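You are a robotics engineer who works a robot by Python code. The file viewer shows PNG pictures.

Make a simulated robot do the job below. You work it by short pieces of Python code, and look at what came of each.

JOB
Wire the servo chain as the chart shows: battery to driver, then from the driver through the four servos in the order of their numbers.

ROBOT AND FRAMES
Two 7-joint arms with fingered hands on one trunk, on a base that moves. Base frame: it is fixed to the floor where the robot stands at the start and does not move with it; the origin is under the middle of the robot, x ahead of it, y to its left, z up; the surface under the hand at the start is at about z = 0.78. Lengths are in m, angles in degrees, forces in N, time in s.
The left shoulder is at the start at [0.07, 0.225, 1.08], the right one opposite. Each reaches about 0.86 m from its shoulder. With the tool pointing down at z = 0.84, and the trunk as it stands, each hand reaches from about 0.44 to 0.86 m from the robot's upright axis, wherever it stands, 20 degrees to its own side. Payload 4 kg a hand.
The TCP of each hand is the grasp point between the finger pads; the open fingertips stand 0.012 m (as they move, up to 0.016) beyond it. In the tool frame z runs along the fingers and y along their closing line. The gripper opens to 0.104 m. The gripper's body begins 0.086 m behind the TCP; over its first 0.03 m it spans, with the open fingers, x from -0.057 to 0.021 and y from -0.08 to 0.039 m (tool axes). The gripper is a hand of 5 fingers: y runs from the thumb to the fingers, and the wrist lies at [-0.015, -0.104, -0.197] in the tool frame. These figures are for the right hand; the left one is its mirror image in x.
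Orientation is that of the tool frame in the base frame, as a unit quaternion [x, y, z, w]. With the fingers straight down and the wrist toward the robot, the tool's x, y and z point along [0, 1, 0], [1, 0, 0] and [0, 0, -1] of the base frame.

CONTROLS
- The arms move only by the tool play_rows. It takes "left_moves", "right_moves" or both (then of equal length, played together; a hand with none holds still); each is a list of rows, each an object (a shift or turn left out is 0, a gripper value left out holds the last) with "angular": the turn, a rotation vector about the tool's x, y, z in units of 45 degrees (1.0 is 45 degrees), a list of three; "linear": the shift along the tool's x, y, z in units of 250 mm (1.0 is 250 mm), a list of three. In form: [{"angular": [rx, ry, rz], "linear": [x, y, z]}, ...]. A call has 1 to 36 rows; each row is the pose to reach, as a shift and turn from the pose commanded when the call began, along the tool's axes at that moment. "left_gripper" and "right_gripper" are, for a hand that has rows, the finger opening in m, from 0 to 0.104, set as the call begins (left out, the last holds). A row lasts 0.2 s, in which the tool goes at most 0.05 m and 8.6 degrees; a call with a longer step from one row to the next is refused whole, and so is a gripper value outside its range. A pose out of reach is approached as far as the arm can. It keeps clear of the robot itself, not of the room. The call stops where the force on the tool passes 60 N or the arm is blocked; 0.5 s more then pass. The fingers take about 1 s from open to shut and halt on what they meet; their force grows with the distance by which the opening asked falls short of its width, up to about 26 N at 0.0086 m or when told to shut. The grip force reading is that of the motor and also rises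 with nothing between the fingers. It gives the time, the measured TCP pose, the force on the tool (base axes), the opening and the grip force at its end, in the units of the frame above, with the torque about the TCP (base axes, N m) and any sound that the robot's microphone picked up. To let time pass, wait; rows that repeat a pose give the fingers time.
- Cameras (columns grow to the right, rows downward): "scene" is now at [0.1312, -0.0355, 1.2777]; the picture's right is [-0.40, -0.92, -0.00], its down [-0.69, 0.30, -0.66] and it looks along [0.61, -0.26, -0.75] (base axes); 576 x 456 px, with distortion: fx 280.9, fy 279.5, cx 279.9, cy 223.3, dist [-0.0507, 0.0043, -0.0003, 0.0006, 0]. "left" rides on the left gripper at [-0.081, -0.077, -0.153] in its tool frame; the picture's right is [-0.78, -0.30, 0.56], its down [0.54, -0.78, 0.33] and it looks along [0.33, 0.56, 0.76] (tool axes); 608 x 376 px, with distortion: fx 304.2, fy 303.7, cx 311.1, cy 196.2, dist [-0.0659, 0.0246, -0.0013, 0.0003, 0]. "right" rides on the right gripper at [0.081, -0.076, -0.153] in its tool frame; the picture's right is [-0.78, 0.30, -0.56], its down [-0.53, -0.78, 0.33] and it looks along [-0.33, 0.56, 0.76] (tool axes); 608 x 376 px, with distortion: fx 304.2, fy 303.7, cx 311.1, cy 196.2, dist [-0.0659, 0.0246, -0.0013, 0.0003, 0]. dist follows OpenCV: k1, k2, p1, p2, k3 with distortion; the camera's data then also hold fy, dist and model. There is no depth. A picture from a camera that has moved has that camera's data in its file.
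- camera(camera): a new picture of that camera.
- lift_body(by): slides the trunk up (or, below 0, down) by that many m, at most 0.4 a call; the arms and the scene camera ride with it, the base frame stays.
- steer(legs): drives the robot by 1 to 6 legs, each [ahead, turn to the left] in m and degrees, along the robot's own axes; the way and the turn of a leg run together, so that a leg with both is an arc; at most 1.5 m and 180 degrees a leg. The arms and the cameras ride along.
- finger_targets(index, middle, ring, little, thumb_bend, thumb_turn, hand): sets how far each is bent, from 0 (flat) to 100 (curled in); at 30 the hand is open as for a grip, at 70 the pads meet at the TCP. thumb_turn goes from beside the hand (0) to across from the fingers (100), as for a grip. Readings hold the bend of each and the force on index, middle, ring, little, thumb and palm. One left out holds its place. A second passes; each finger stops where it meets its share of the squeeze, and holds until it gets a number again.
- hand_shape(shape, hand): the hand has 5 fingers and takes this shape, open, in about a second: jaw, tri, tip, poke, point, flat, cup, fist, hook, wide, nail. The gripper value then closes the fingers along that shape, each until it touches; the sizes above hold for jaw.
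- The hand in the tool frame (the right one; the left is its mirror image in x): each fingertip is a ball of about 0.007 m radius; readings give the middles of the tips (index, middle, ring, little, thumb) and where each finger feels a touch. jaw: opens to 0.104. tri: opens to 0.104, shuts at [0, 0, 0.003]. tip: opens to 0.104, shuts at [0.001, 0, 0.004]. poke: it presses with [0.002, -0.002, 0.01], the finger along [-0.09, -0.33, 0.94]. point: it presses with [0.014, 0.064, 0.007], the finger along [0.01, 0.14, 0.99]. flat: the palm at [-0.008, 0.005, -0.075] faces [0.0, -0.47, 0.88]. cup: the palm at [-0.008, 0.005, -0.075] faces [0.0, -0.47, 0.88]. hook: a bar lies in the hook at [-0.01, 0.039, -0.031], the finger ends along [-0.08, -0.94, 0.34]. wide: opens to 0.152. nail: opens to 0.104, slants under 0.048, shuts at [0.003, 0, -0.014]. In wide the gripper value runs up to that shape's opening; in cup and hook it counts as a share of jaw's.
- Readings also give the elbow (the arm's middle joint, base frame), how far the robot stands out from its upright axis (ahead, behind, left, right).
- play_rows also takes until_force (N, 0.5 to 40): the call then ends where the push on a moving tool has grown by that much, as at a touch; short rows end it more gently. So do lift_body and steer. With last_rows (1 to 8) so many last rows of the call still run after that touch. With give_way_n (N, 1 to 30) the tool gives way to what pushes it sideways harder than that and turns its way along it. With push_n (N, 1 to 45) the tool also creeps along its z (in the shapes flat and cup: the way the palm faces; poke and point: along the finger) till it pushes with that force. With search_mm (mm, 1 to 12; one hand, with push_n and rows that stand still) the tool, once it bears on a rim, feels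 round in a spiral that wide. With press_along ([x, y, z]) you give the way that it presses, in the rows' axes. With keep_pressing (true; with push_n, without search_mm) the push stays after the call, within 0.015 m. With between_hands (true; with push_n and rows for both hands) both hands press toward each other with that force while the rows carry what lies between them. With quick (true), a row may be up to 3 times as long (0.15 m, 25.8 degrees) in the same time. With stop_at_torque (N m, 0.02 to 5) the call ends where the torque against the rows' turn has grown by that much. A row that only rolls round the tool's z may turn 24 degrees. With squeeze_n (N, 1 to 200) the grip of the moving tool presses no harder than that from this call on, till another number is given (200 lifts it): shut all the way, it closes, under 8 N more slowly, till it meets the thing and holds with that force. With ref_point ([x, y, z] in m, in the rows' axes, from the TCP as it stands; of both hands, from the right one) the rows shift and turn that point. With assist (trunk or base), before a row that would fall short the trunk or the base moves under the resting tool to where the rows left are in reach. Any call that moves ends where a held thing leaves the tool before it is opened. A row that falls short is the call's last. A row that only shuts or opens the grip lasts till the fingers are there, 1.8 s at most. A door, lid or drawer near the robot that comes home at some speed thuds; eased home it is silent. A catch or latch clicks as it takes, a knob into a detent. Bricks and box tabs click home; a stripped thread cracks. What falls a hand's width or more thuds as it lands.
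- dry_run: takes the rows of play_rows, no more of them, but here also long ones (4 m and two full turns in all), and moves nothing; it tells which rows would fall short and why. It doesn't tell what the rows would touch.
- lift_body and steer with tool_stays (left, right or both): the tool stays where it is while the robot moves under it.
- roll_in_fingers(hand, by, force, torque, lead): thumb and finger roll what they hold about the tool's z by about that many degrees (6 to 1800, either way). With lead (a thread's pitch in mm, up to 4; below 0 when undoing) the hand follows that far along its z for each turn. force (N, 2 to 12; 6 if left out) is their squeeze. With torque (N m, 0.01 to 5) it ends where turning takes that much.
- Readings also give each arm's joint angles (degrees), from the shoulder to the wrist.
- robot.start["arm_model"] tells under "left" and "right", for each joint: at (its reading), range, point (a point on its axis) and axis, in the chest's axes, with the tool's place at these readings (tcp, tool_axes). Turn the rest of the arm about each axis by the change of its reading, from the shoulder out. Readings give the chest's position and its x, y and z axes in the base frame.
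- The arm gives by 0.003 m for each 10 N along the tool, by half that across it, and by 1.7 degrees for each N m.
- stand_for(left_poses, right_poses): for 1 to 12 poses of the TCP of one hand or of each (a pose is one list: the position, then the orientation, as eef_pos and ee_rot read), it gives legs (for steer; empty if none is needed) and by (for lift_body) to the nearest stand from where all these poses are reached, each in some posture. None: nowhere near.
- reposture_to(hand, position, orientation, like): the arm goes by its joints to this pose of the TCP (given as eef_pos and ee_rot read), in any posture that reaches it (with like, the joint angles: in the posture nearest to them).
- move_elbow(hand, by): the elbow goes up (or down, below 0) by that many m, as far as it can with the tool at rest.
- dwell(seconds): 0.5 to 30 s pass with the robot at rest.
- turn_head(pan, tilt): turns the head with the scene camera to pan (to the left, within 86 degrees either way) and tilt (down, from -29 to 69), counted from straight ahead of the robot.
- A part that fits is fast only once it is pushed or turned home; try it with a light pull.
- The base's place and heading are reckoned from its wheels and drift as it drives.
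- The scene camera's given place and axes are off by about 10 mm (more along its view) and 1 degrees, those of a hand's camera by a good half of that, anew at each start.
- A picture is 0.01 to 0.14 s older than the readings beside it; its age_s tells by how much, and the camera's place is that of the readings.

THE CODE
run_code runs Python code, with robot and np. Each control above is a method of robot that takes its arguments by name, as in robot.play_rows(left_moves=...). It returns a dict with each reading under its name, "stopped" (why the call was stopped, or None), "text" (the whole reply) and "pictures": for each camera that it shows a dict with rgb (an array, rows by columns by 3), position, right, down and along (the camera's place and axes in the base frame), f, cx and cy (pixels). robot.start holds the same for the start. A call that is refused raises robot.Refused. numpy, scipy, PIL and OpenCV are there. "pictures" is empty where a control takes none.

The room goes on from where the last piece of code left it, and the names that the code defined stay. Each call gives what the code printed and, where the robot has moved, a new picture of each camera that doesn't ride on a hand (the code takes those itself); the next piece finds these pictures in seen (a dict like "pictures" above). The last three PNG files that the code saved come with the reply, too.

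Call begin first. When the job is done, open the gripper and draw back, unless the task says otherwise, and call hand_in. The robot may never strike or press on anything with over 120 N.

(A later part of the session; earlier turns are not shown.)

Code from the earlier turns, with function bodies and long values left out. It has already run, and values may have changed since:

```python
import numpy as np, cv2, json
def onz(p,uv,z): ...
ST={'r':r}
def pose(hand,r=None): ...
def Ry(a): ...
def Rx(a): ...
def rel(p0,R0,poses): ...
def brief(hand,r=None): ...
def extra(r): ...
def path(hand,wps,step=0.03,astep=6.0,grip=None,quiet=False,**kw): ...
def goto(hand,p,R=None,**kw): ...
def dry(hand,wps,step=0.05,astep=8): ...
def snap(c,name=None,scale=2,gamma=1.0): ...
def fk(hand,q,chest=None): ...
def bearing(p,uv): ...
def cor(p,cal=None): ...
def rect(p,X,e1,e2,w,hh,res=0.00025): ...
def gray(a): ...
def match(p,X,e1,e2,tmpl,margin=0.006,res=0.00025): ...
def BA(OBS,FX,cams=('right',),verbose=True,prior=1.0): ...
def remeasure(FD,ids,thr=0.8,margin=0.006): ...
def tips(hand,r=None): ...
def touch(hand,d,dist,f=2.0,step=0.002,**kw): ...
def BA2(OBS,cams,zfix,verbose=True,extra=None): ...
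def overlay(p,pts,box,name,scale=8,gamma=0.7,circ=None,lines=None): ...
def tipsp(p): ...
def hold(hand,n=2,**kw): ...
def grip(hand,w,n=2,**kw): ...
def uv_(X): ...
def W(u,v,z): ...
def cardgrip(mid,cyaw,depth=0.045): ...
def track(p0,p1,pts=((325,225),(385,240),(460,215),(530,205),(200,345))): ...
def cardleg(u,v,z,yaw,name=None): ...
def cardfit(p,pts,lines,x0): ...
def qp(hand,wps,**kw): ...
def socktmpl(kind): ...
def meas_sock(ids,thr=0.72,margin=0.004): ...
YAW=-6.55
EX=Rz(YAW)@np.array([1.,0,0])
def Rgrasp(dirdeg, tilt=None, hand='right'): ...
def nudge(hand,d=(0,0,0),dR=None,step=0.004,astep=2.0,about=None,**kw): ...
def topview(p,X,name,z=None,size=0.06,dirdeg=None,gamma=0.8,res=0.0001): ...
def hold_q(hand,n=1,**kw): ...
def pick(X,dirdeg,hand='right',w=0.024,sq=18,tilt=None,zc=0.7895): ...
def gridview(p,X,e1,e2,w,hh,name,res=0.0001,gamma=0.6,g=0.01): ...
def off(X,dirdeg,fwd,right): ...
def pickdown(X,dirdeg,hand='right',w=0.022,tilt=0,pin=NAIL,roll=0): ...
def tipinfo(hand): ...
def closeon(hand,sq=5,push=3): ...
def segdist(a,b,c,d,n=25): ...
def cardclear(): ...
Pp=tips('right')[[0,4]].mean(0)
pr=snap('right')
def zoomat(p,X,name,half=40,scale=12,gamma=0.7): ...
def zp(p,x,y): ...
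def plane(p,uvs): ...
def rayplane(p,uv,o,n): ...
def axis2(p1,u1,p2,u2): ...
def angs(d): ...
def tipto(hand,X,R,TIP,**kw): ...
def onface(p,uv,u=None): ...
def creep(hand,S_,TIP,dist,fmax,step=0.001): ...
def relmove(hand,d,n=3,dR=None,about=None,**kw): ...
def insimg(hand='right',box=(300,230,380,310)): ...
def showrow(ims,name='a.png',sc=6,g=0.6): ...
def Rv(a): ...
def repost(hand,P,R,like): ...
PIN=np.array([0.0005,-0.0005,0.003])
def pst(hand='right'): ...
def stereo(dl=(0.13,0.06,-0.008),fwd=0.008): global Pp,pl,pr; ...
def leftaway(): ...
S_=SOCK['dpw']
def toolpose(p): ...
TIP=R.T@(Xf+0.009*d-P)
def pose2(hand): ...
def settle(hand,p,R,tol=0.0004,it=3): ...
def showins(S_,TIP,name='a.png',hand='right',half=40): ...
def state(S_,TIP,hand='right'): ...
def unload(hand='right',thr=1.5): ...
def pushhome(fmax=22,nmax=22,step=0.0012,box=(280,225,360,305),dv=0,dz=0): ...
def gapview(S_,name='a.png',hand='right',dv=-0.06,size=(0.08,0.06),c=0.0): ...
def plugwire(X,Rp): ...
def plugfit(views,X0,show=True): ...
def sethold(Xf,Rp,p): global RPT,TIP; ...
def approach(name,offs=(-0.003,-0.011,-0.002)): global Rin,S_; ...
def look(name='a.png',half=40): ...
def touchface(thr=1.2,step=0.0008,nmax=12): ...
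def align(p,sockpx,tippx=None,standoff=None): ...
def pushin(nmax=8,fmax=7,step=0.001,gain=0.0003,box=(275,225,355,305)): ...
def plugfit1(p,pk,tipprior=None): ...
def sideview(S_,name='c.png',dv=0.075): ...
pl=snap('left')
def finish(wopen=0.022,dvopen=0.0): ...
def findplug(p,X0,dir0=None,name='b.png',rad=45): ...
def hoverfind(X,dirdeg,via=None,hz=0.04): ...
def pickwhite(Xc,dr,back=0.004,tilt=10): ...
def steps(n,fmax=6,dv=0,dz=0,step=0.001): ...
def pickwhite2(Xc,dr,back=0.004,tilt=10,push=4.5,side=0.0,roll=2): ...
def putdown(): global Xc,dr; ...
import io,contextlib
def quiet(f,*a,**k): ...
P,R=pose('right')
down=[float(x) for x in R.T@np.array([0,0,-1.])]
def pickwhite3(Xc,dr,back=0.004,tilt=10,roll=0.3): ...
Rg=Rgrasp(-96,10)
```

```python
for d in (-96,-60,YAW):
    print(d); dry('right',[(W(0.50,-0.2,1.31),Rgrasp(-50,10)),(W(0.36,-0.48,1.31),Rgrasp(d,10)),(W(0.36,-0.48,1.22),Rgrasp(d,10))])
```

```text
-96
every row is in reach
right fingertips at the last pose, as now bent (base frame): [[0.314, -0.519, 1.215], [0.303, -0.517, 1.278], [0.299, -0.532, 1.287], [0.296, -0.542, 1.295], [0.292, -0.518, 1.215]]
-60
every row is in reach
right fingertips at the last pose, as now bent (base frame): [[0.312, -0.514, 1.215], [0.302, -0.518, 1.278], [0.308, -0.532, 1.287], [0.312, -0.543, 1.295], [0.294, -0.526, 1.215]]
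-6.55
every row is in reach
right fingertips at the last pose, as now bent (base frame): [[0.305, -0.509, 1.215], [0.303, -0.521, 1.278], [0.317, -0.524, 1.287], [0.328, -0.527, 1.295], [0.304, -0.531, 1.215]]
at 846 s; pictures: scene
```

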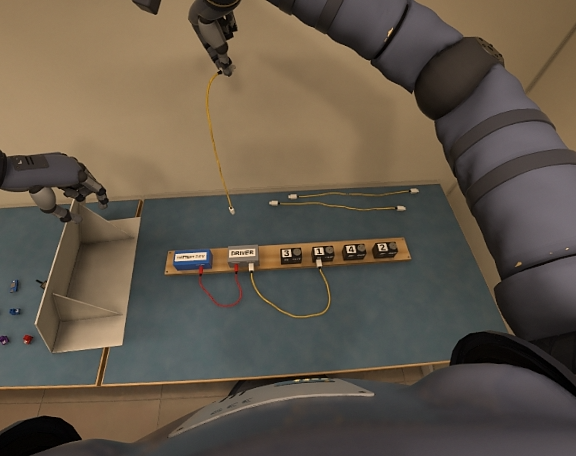

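```python
def so(): print('stands out',ST['r']['stands out'],'elbow',uv_(ST['r']['right_elbow']))
qp('right',[(W(0.50,-0.15,1.315),Rgrasp(-45,10))],step=0.013); brief('right'); so()
qp('right',[(W(0.40,-0.33,1.31),Rgrasp(-30,10))],step=0.013); brief('right'); so()
qp('right',[(W(0.35,-0.40,1.30),Rgrasp(-30,10))],step=0.010); brief('right'); so(); hold_q('right',5)
snap('right','a.png');
```

```text
right t 851.1 pos [0.4798, -0.2068, 1.3143] rot [0.379, 0.921, -0.031, 0.08] F [0.5, -0.6, -0.9] T [0.04, 0.02, 0.01] w 0.0051 gf 19.6 ff [19.2, 0.0, 0.0, 0.0, 19.2, 0.0] q [81.9, 59.6, -52.8, 120.4, 84.4, -83.9, 10.4] elb [0.2509, -0.5017, 1.3629] chest 1.3751 stopped None
stands out [0.53, 0.27, 0.612, 0.579] elbow [ 0.3065 -0.4698  1.3629]
right t 854.8 pos [0.3588, -0.3736, 1.3105] rot [0.261, 0.961, -0.023, 0.085] F [-0.9, 0.5, -0.1] T [0.0, -0.01, -0.02] w 0.0051 gf 20.1 ff [19.2, 0.1, 0.0, 0.0, 19.3, 0.0] q [72.9, 103.7, -48.8, 122.3, 122.3, -73.1, -40.1] elb [0.015, -0.5485, 1.4082] chest 1.3751 stopped None
stands out [0.519, 0.27, 0.613, 0.618] elbow [ 0.0775 -0.5432  1.4082]
right t 857.1 pos [0.3029, -0.4373, 1.3016] rot [0.257, 0.962, -0.023, 0.084] F [-0.4, 0.1, 0.6] T [0.02, 0.0, -0.02] w 0.0051 gf 19.9 ff [19.1, 0.0, 0.0, 0.0, 19.2, 0.0] q [77.0, 118.3, -58.4, 119.4, 131.0, -75.6, -58.7] elb [-0.0653, -0.5235, 1.4163] chest 1.3751 stopped None
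stands out [0.519, 0.27, 0.613, 0.591] elbow [-0.0052 -0.5275  1.4163]
at 858 s; pictures: scene, a.png
```

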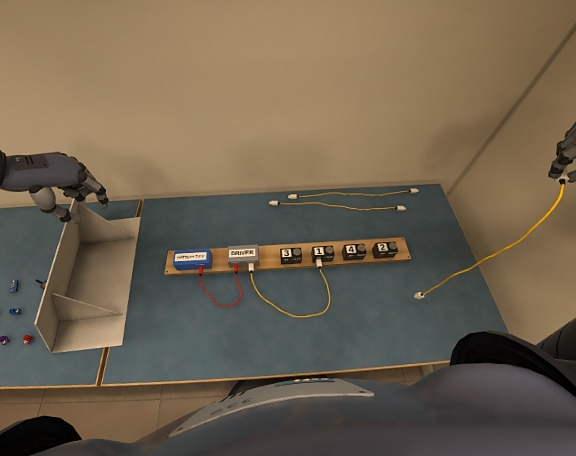

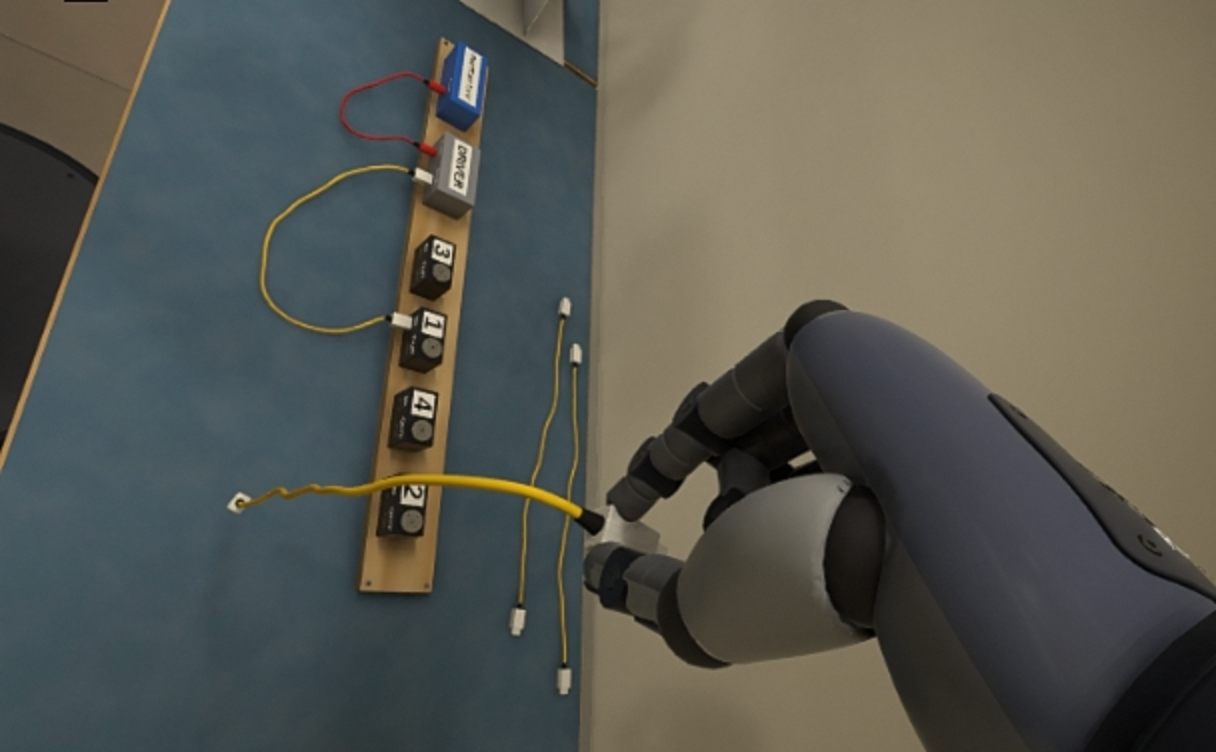

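```python
qp('right',[(W(0.39,-0.46,1.28),Rgrasp(-45,10))],step=0.008); brief('right'); so()
qp('right',[(W(0.41,-0.51,1.245),Rgrasp(-55,10))],step=0.008); brief('right'); so(); hold_q('right',10)
p=snap('right','a.png')
```

```text
right t 863.3 pos [0.3363, -0.5031, 1.2796] rot [0.382, 0.92, -0.033, 0.081] F [-0.7, 0.4, -0.7] T [0.0, 0.04, 0.0] w 0.0051 gf 20.5 ff [19.2, 0.0, 0.0, 0.1, 19.2, 0.0] q [73.3, 117.1, -62.0, 111.2, 124.3, -68.2, -53.9] elb [-0.0593, -0.5259, 1.4211] chest 1.3745 stopped None
stands out [0.52, 0.27, 0.613, 0.616] elbow [ 0.0011 -0.5292  1.4211]
right t 865.3 pos [0.3496, -0.5517, 1.2441] rot [0.457, 0.886, -0.041, 0.075] F [-0.2, -0.1, -0.5] T [-0.01, -0.03, -0.02] w 0.0051 gf 20.1 ff [19.2, 0.1, 0.0, 0.1, 19.3, 0.0] q [71.2, 116.1, -67.8, 105.5, 120.7, -60.9, -52.6] elb [-0.0482, -0.5272, 1.4237] chest 1.3745 stopped None
stands out [0.519, 0.27, 0.613, 0.651] elbow [ 0.0123 -0.5293  1.4237]
at 868 s; pictures: scene, a.png
```

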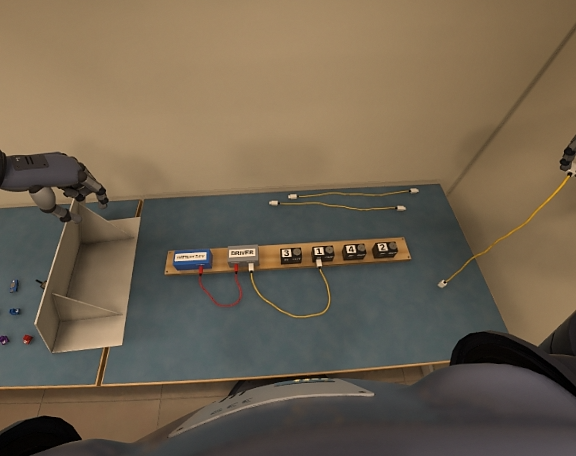

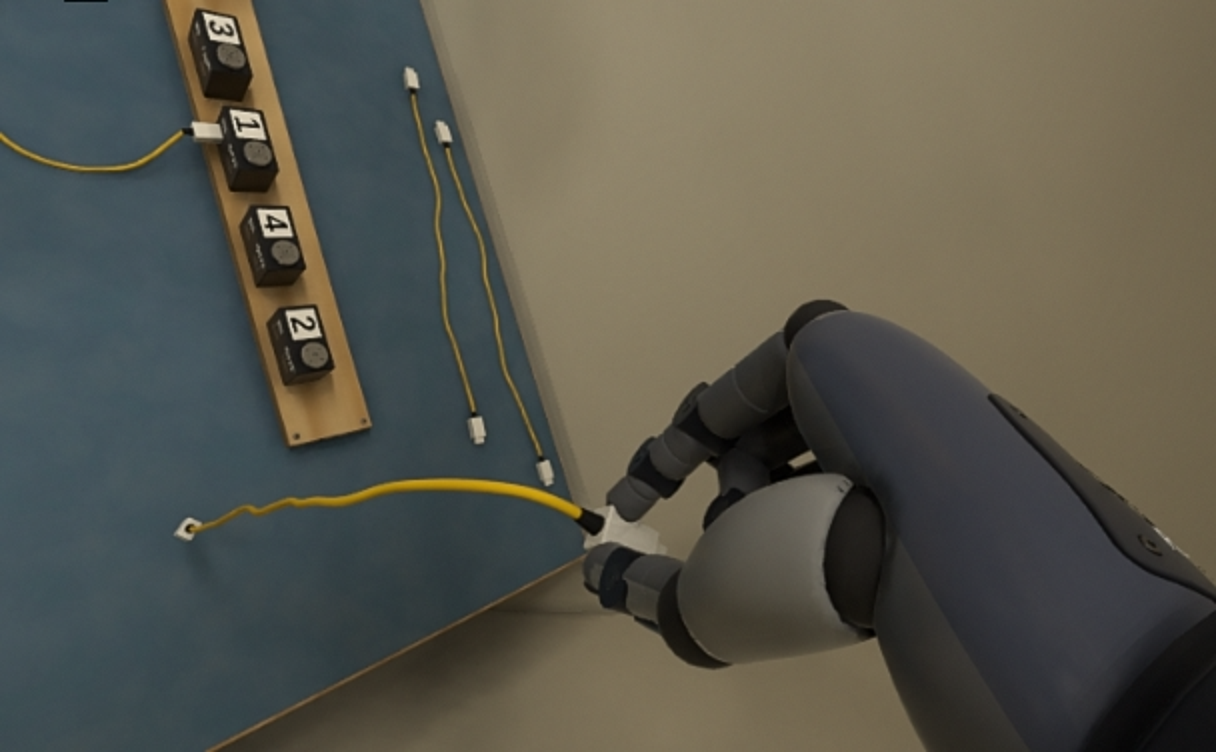

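```python
qp('right',[(W(0.41,-0.51,1.225),None),(W(0.385,-0.48,1.20),None),(W(0.34,-0.43,1.14),None)],step=0.007); brief('right'); so()
qp('right',[(W(0.32,-0.33,1.03),Rgrasp(-45,10)),(W(0.34,-0.22,0.93),Rgrasp(-20,9)),(W(0.365,-0.16,0.885),Rgrasp(YAW,8))],step=0.012); brief('right'); so()
stereo(dl=(0.125,0.06,-0.015),fwd=0.005)
```

```text
right t 873.6 pos [0.2879, -0.4659, 1.1389] rot [0.459, 0.884, -0.042, 0.076] F [-0.2, 0.6, 0.0] T [0.02, -0.02, -0.02] w 0.0051 gf 20.0 ff [19.7, 0.1, 0.0, 0.0, 19.7, 0.0] q [68.7, 127.1, -88.1, 128.8, 112.0, -36.0, -50.4] elb [-0.0969, -0.4976, 1.4436] chest 1.3745 stopped None
stands out [0.519, 0.27, 0.613, 0.565] elbow [-0.0395 -0.5054  1.4436]
right t 880.7 pos [0.3459, -0.1995, 0.8863] rot [0.057, 0.996, 0.0, 0.072] F [0.9, 0.0, 0.1] T [-0.01, 0.0, -0.01] w 0.0051 gf 19.9 ff [19.7, 0.1, 0.1, 0.0, 19.8, 0.1] q [74.6, 57.9, -133.7, 111.4, 43.5, -5.8, -4.9] elb [0.2478, -0.4959, 1.315] chest 1.3783 stopped None
stands out [0.519, 0.27, 0.613, 0.577] elbow [ 0.3027 -0.4644  1.315 ]
card clear 0.201 0.229
at 886 s; pictures: scene, a.png, b.png, c.png
```

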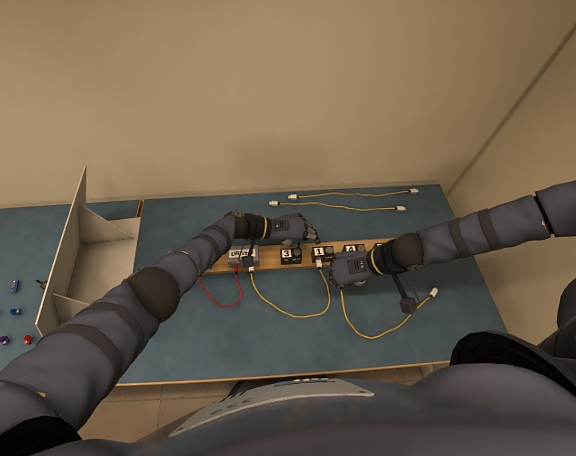

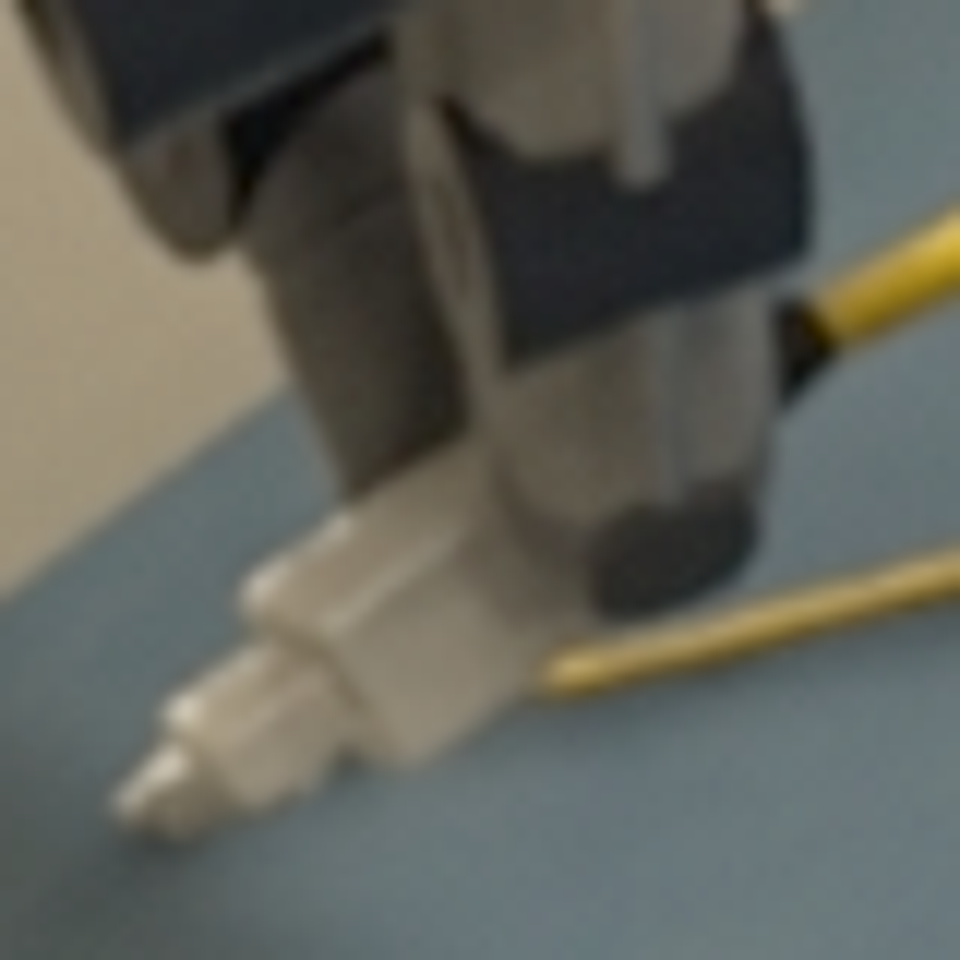

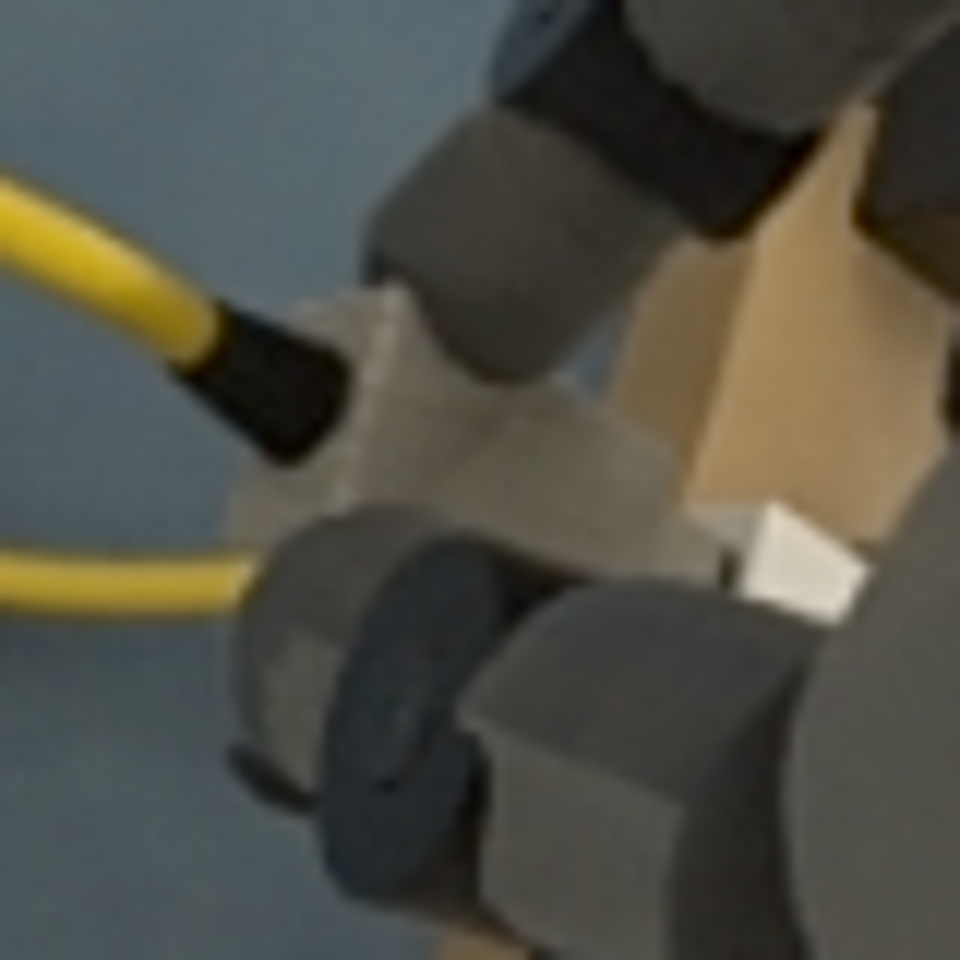

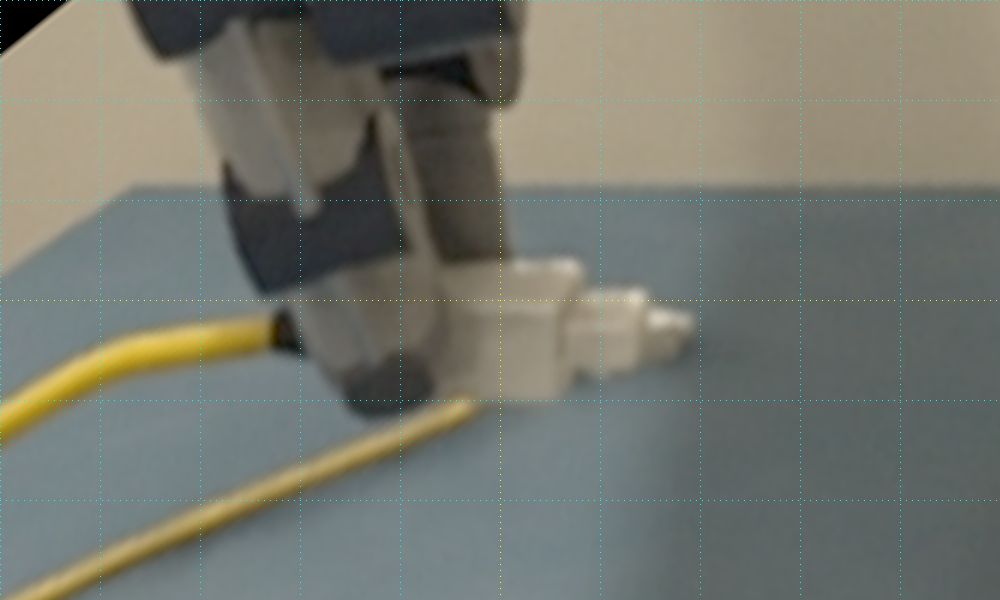

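```python
Xf,Rp=plugfit([(pr,dict(rtl=(398,287), rtr=(333,522), rbr=(222,538), rbl=(283,310), ftl=(680,460), Ttl=(725,548), relief=(195,338))),(pl,dict(ftr=(243,598), ftl=(325,640), fbl=(405,772), Ttr=(163,715), Tbl=(255,815), relief=(835,325)))],Pp+0.015*EX)
sethold(Xf,Rp,pr)
```

```text
front [ 0.383  -0.1609  0.8787] yaw,pitch(up),roll [ 1.4  0.6 -2.8] off [0.4 0.8 0.7] rms px 0.64
TIP [-0.0226 -0.0007  0.0105]
at 886 s; pictures: a.png
```

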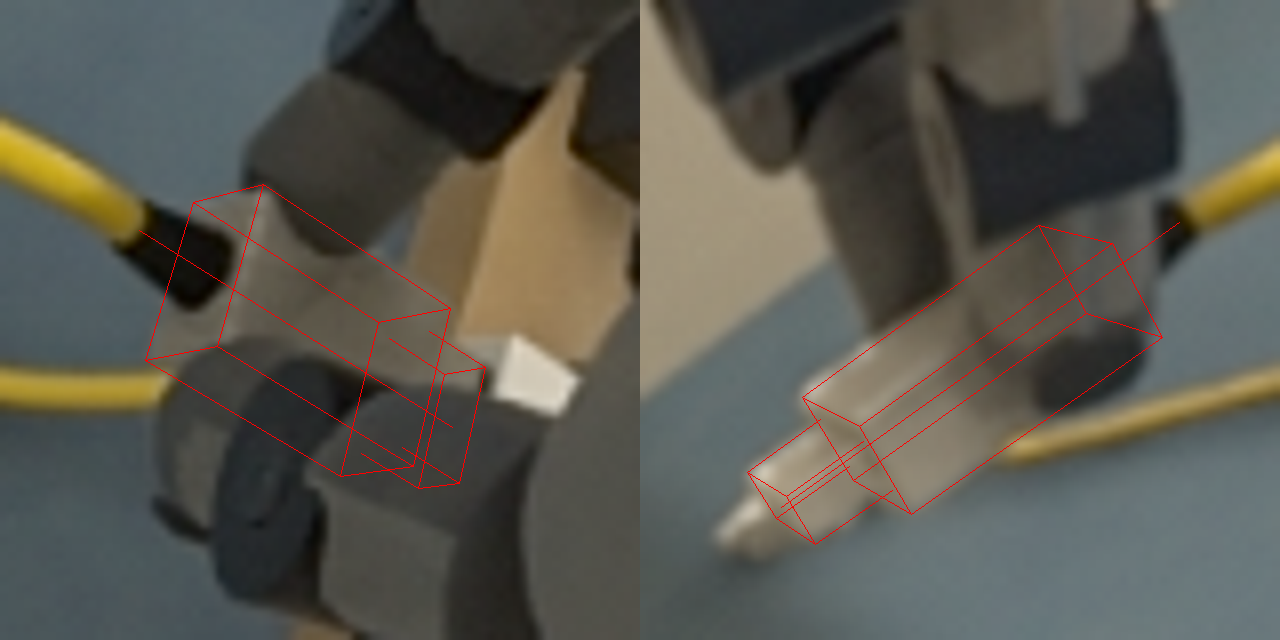

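```python
leftaway()
p=approach('out1')
```

```text
right t 897.8 pos [0.42, -0.2119, 0.8236] rot [0.069, 0.995, 0.023, 0.07] F [0.5, 0.2, -0.5] T [-0.02, -0.02, 0.01] w 0.005 gf 19.9 ff [19.7, 0.0, 0.0, 0.1, 19.7, 0.1] q [73.6, 42.2, -141.9, 86.0, 40.2, 14.5, 9.7] elb [0.3057, -0.4344, 1.2929] chest 1.3789 stopped None
tip-socket (mm) [-2.5 -9.9 -2.4]
at 898 s; pictures: scene, a.png
```

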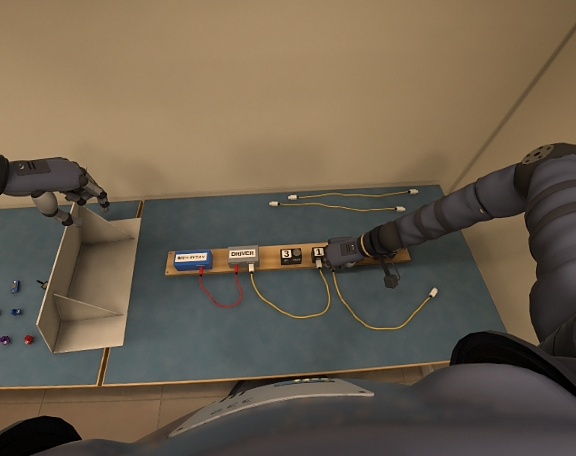

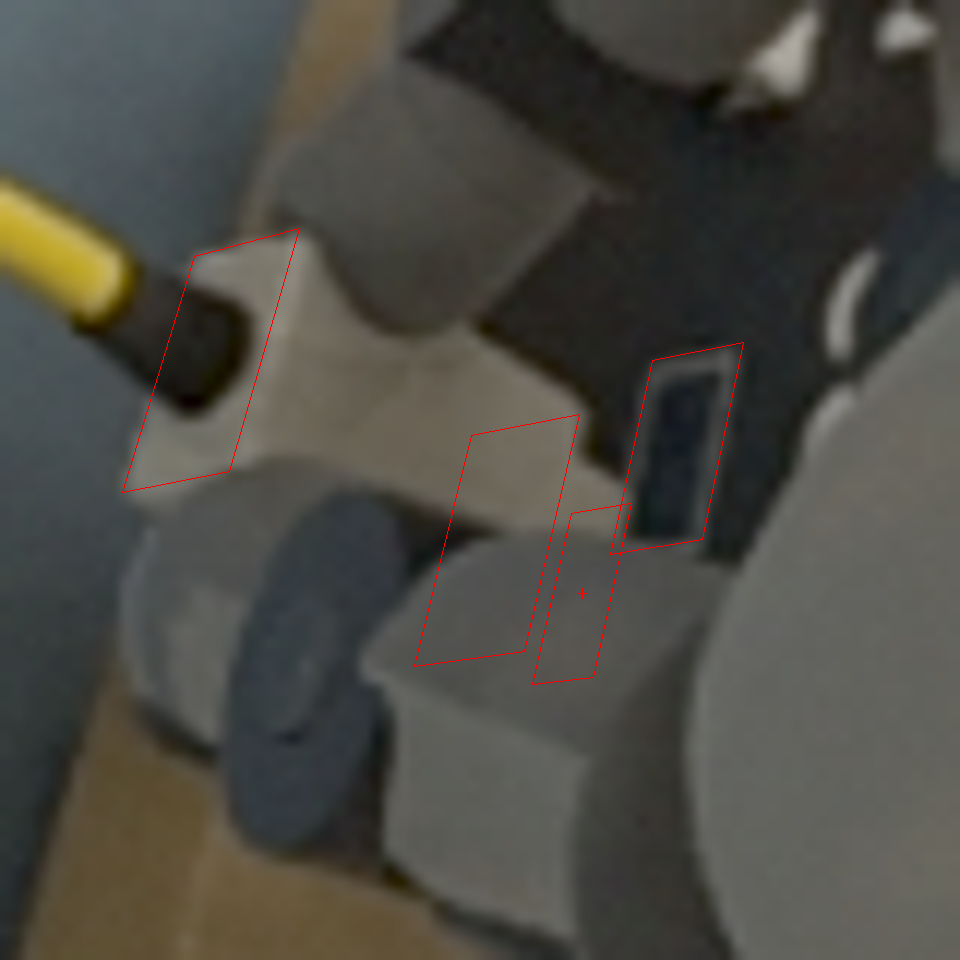

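```python
dl=align(p,(675,455),tippx=(588,579))
relmove('right',W(0,dl[1]/2,dl[2])); relmove('right',W(0,dl[1]/2,0)); hold_q('right',3); state(S_,TIP); p=look()
```

```text
offset mm [2.5 8.6 2.1]
tip-sock [-2.4 -1.8 -0.7] F [0.  0.  0.1] ff [19.8, 0.0, 0.0, 0.1, 19.6, 0.0] w 0.005
tip-socket (mm) [-2.4 -1.8 -0.7]
at 900 s; pictures: scene, a.png
```

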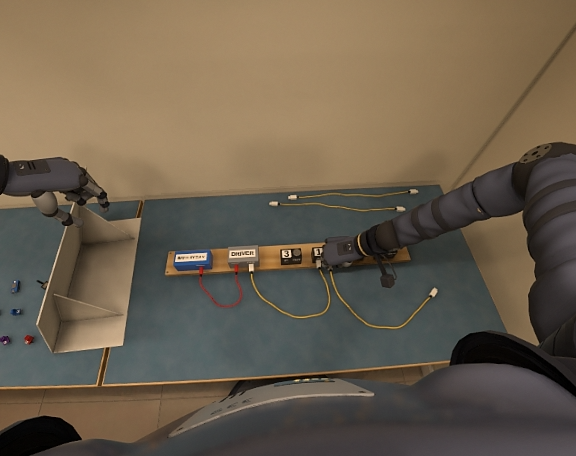

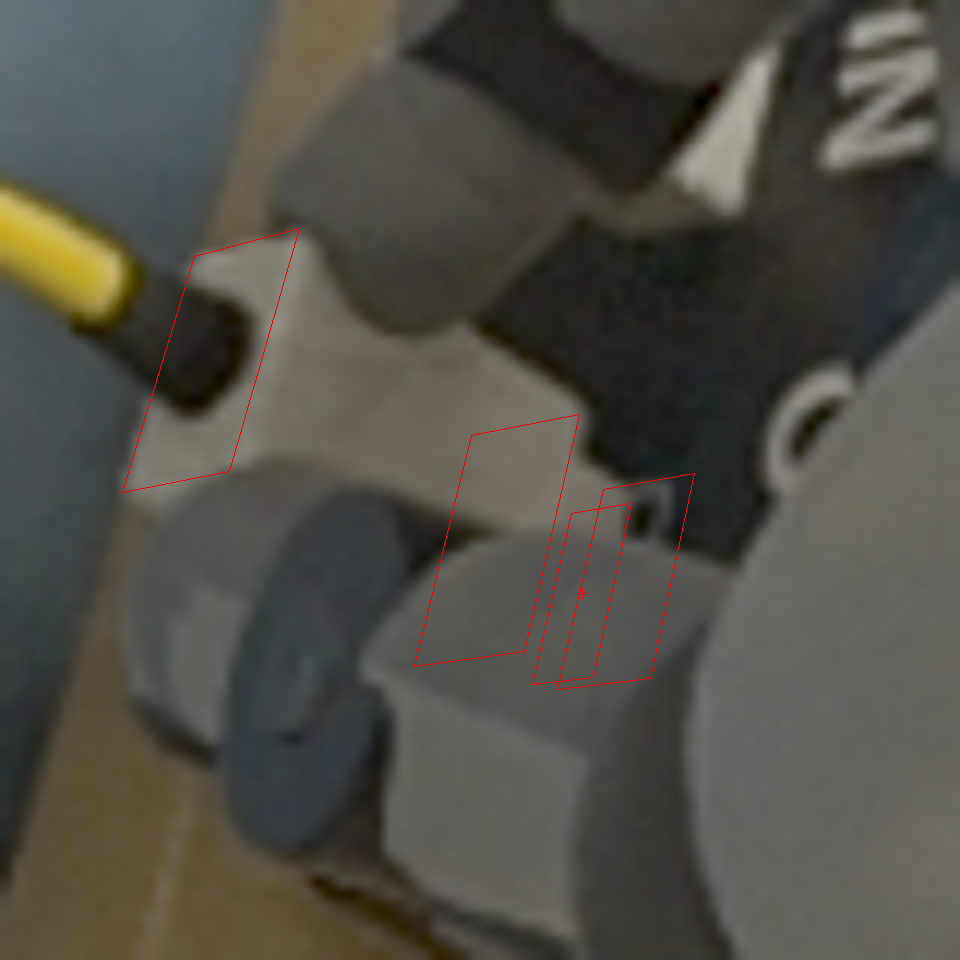

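```python
steps(8,fmax=3); p=look()
```

```text
tip-sock [-1.6 -1.8 -0.4] F [-0.1 -0.2 -0.3] ff [19.7, 0.0, 0.1, 0.0, 19.8, 0.0] w 0.005
tip-sock [ 0.2 -0.2  0. ] F [-1.  -0.2 -0. ] ff [19.9, 0.1, 0.1, 0.0, 19.8, 0.0] w 0.005
tip-sock [ 1.2 -2.4  0.1] F [-1.1 -0.  -0.4] ff [19.9, 0.1, 0.0, 0.0, 19.8, 0.1] w 0.005
tip-sock [ 1.7 -2.3  0.1] F [-2.3  0.2 -0.4] ff [20.0, 0.1, 0.0, 0.1, 20.0, 0.1] w 0.005
tip-sock [ 0.4 -1.7 -0.4] F [-2.7  0.5 -0.2] ff [20.0, 0.0, 0.1, 0.0, 19.9, 0.1] w 0.005
tip-sock [ 2.9 -2.   1.6] F [-4.4  0.3  0. ] ff [20.5, 0.1, 0.0, 0.0, 19.6, 0.0] w 0.0051
tip-socket (mm) [ 2.9 -2.   1.6]
at 906 s; pictures: scene, a.png
```

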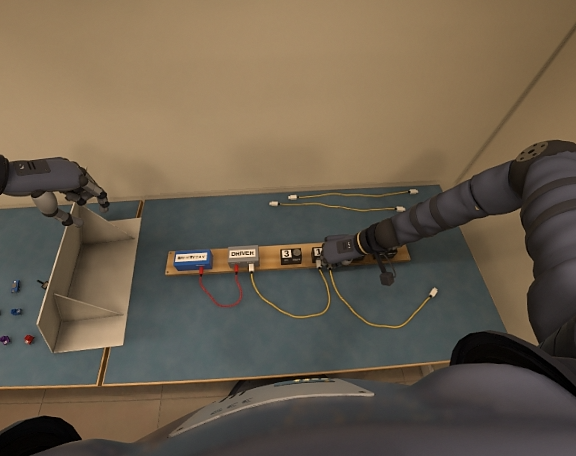

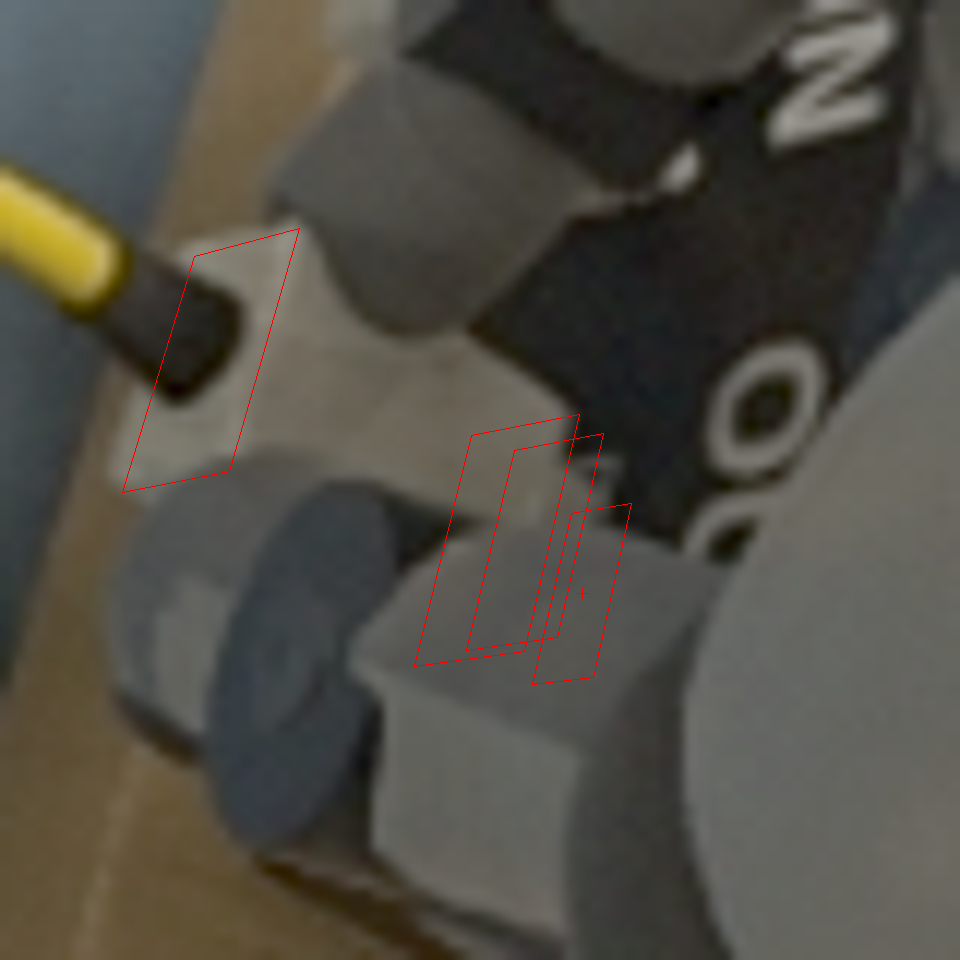

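```python
hold_q('right',4,right_gripper=0.0,squeeze_n=24)
h=steps(5,fmax=7,dz=-0.0001); print(h); p=look()
```

```text
tip-sock [ 3.3 -1.8  1.7] F [-5.7  0.3  0.9] ff [24.6, 0.0, 0.0, 0.0, 24.6, 0.1] w 0.0046
tip-sock [ 3.2 -1.9  1.1] F [-6.3  0.9  1.1] ff [25.5, 0.0, 0.0, 0.0, 24.6, 0.1] w 0.0047
tip-sock [ 1.9 -0.8 -0.3] F [-7.3  1.1  0.7] ff [25.7, 0.1, 0.1, 0.0, 24.4, 0.0] w 0.0054
False
tip-socket (mm) [ 1.9 -0.8 -0.3]
at 909 s; pictures: scene, a.png
```

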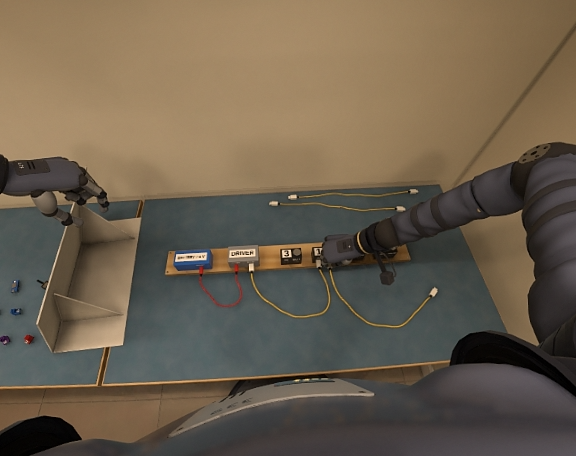

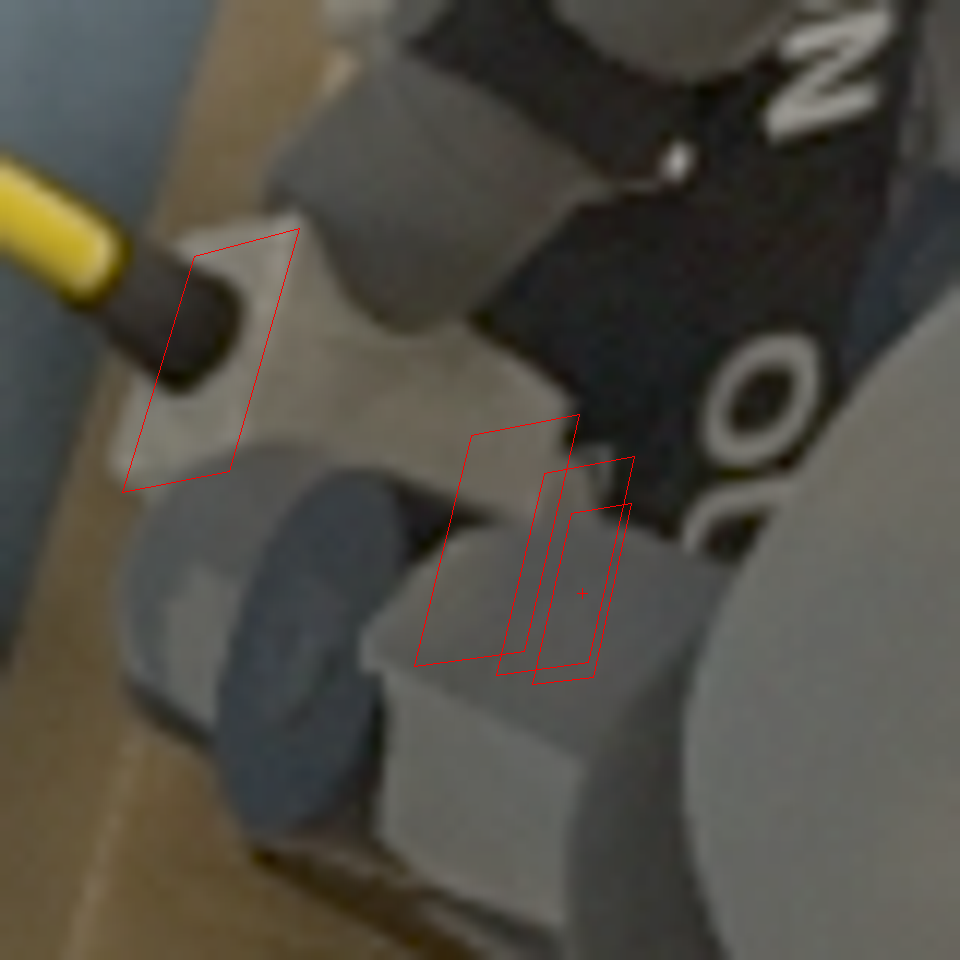

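```python
h=steps(7,fmax=13,dz=-0.0001); print(h); p=look()
```

```text
tip-sock [ 2.2 -0.7  0.1] F [-9.2  1.5  1.2] ff [25.7, 0.1, 0.0, 0.0, 24.2, 0.1] w 0.0051
tip-sock [ 3.9 -1.7 -0.5] F [-10.8   1.4   1.1] ff [25.8, 0.1, 0.1, 0.0, 24.3, 0.1] w 0.0051
tip-sock [ 4.4 -1.9  0.9] F [-9.7  0.8  1.6] ff [25.7, 0.0, 0.1, 0.0, 24.4, 0.0] w 0.0051
tip-sock [ 4.4 -1.9  1. ] F [-9.6  0.8  1.5] ff [25.7, 0.0, 0.1, 0.0, 24.6, 0.0] w 0.0051
['heard: snap']
tip-sock [ 8.8 -2.2  0.2] F [-7.5  0.4  1. ] ff [25.4, 0.1, 0.0, 0.1, 24.4, 0.1] w 0.0051
True
tip-socket (mm) [ 8.8 -2.2  0.2]
at 914 s; pictures: scene, a.png
```

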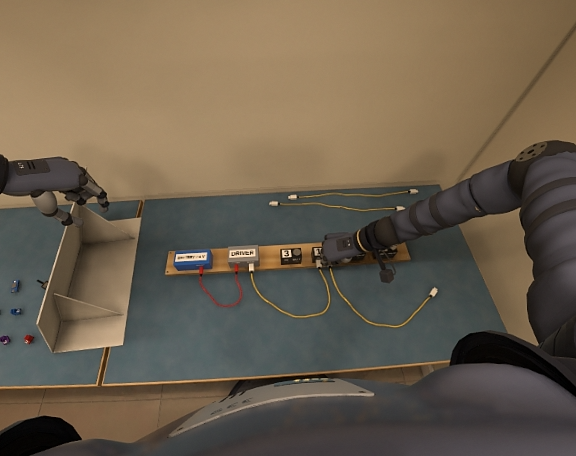

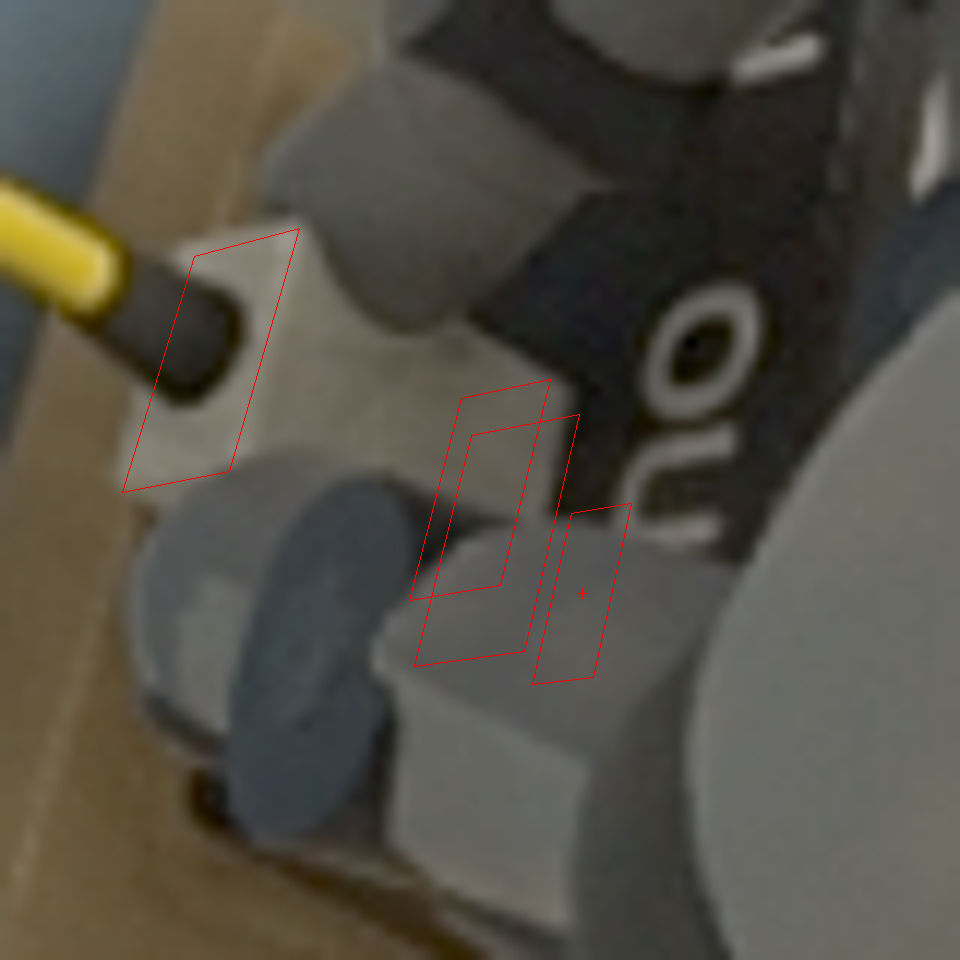

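```python
finish(wopen=0.017,dvopen=-0.0015)
p,_=gapview(S_,c=0.015,size=(0.10,0.07))
```

```text
pressed [-12.5   1.    1.8]
unloaded 8 [-1.4  1.3 -1.2] [24.7, 0.0, 0.0, 0.1, 23.5, 0.1]
pull [ 2.5 -0.1  0. ] [22.4, 0.0, 0.0, 0.0, 22.6, 0.0]
w 0.0183 gf 0.1 ff [0.1, 0.1, 0.0, 0.1, 0.1, 0.0] tips [0.0019, 0.0159, 0.0029] [0.0003, -0.0167, 0.0028] z [0.8246 0.8231] F [-1.1, -0.1, 0.0]
at 931 s; pictures: scene, a.png
```

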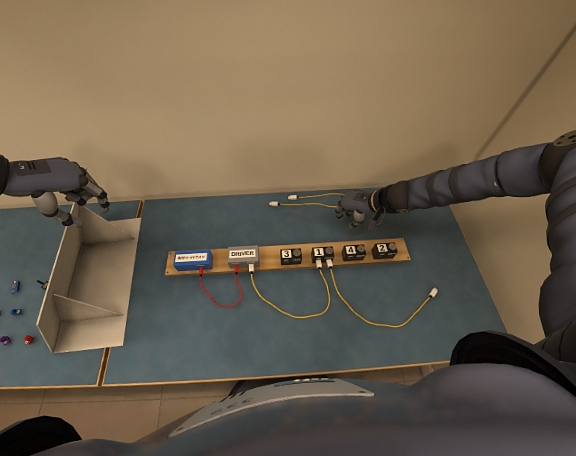

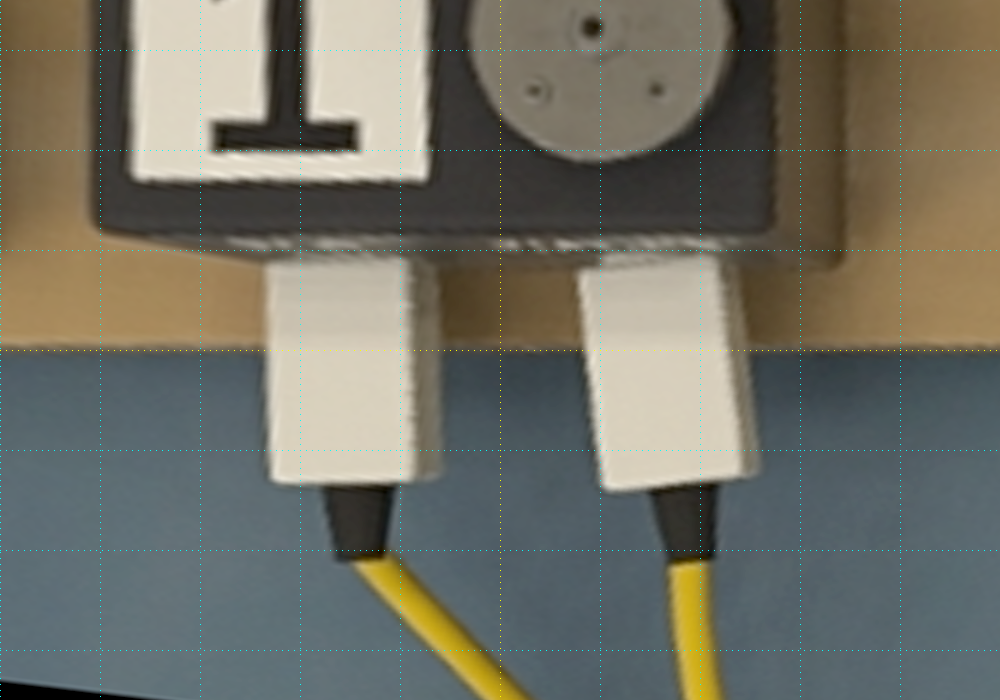

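```python
sp=snap('scene'); X=onz(sp,(433,292),0.777); print(X,uv_(X))
Xc,dr=hoverfind(X,-55,via=[(W(0.45,-0.35,0.95),Rgrasp(-20,10))]); so()
```

```text
[ 0.2997 -0.495   0.777 ] [ 0.3542 -0.4576  0.777 ]
right t 935.4 pos [0.2995, -0.4984, 0.8308] rot [0.458, 0.884, -0.042, 0.078] F [0.7, 0.4, 0.3] T [0.01, -0.01, 0.01] w 0.0391 gf 0.0 ff [0.0, 0.0, 0.0, 0.0, 0.0, 0.1] q [62.0, 81.6, -136.3, 89.2, 72.5, 21.9, -14.0] elb [0.1167, -0.5487, 1.3271] chest 1.3673 stopped None
centre [ 0.3549 -0.4534  0.    ] dir -53.2 cost 0.107
stands out [0.518, 0.27, 0.614, 0.611] elbow [ 0.1785 -0.5318  1.3271]
at 935 s; pictures: scene, a.png, b.png
```

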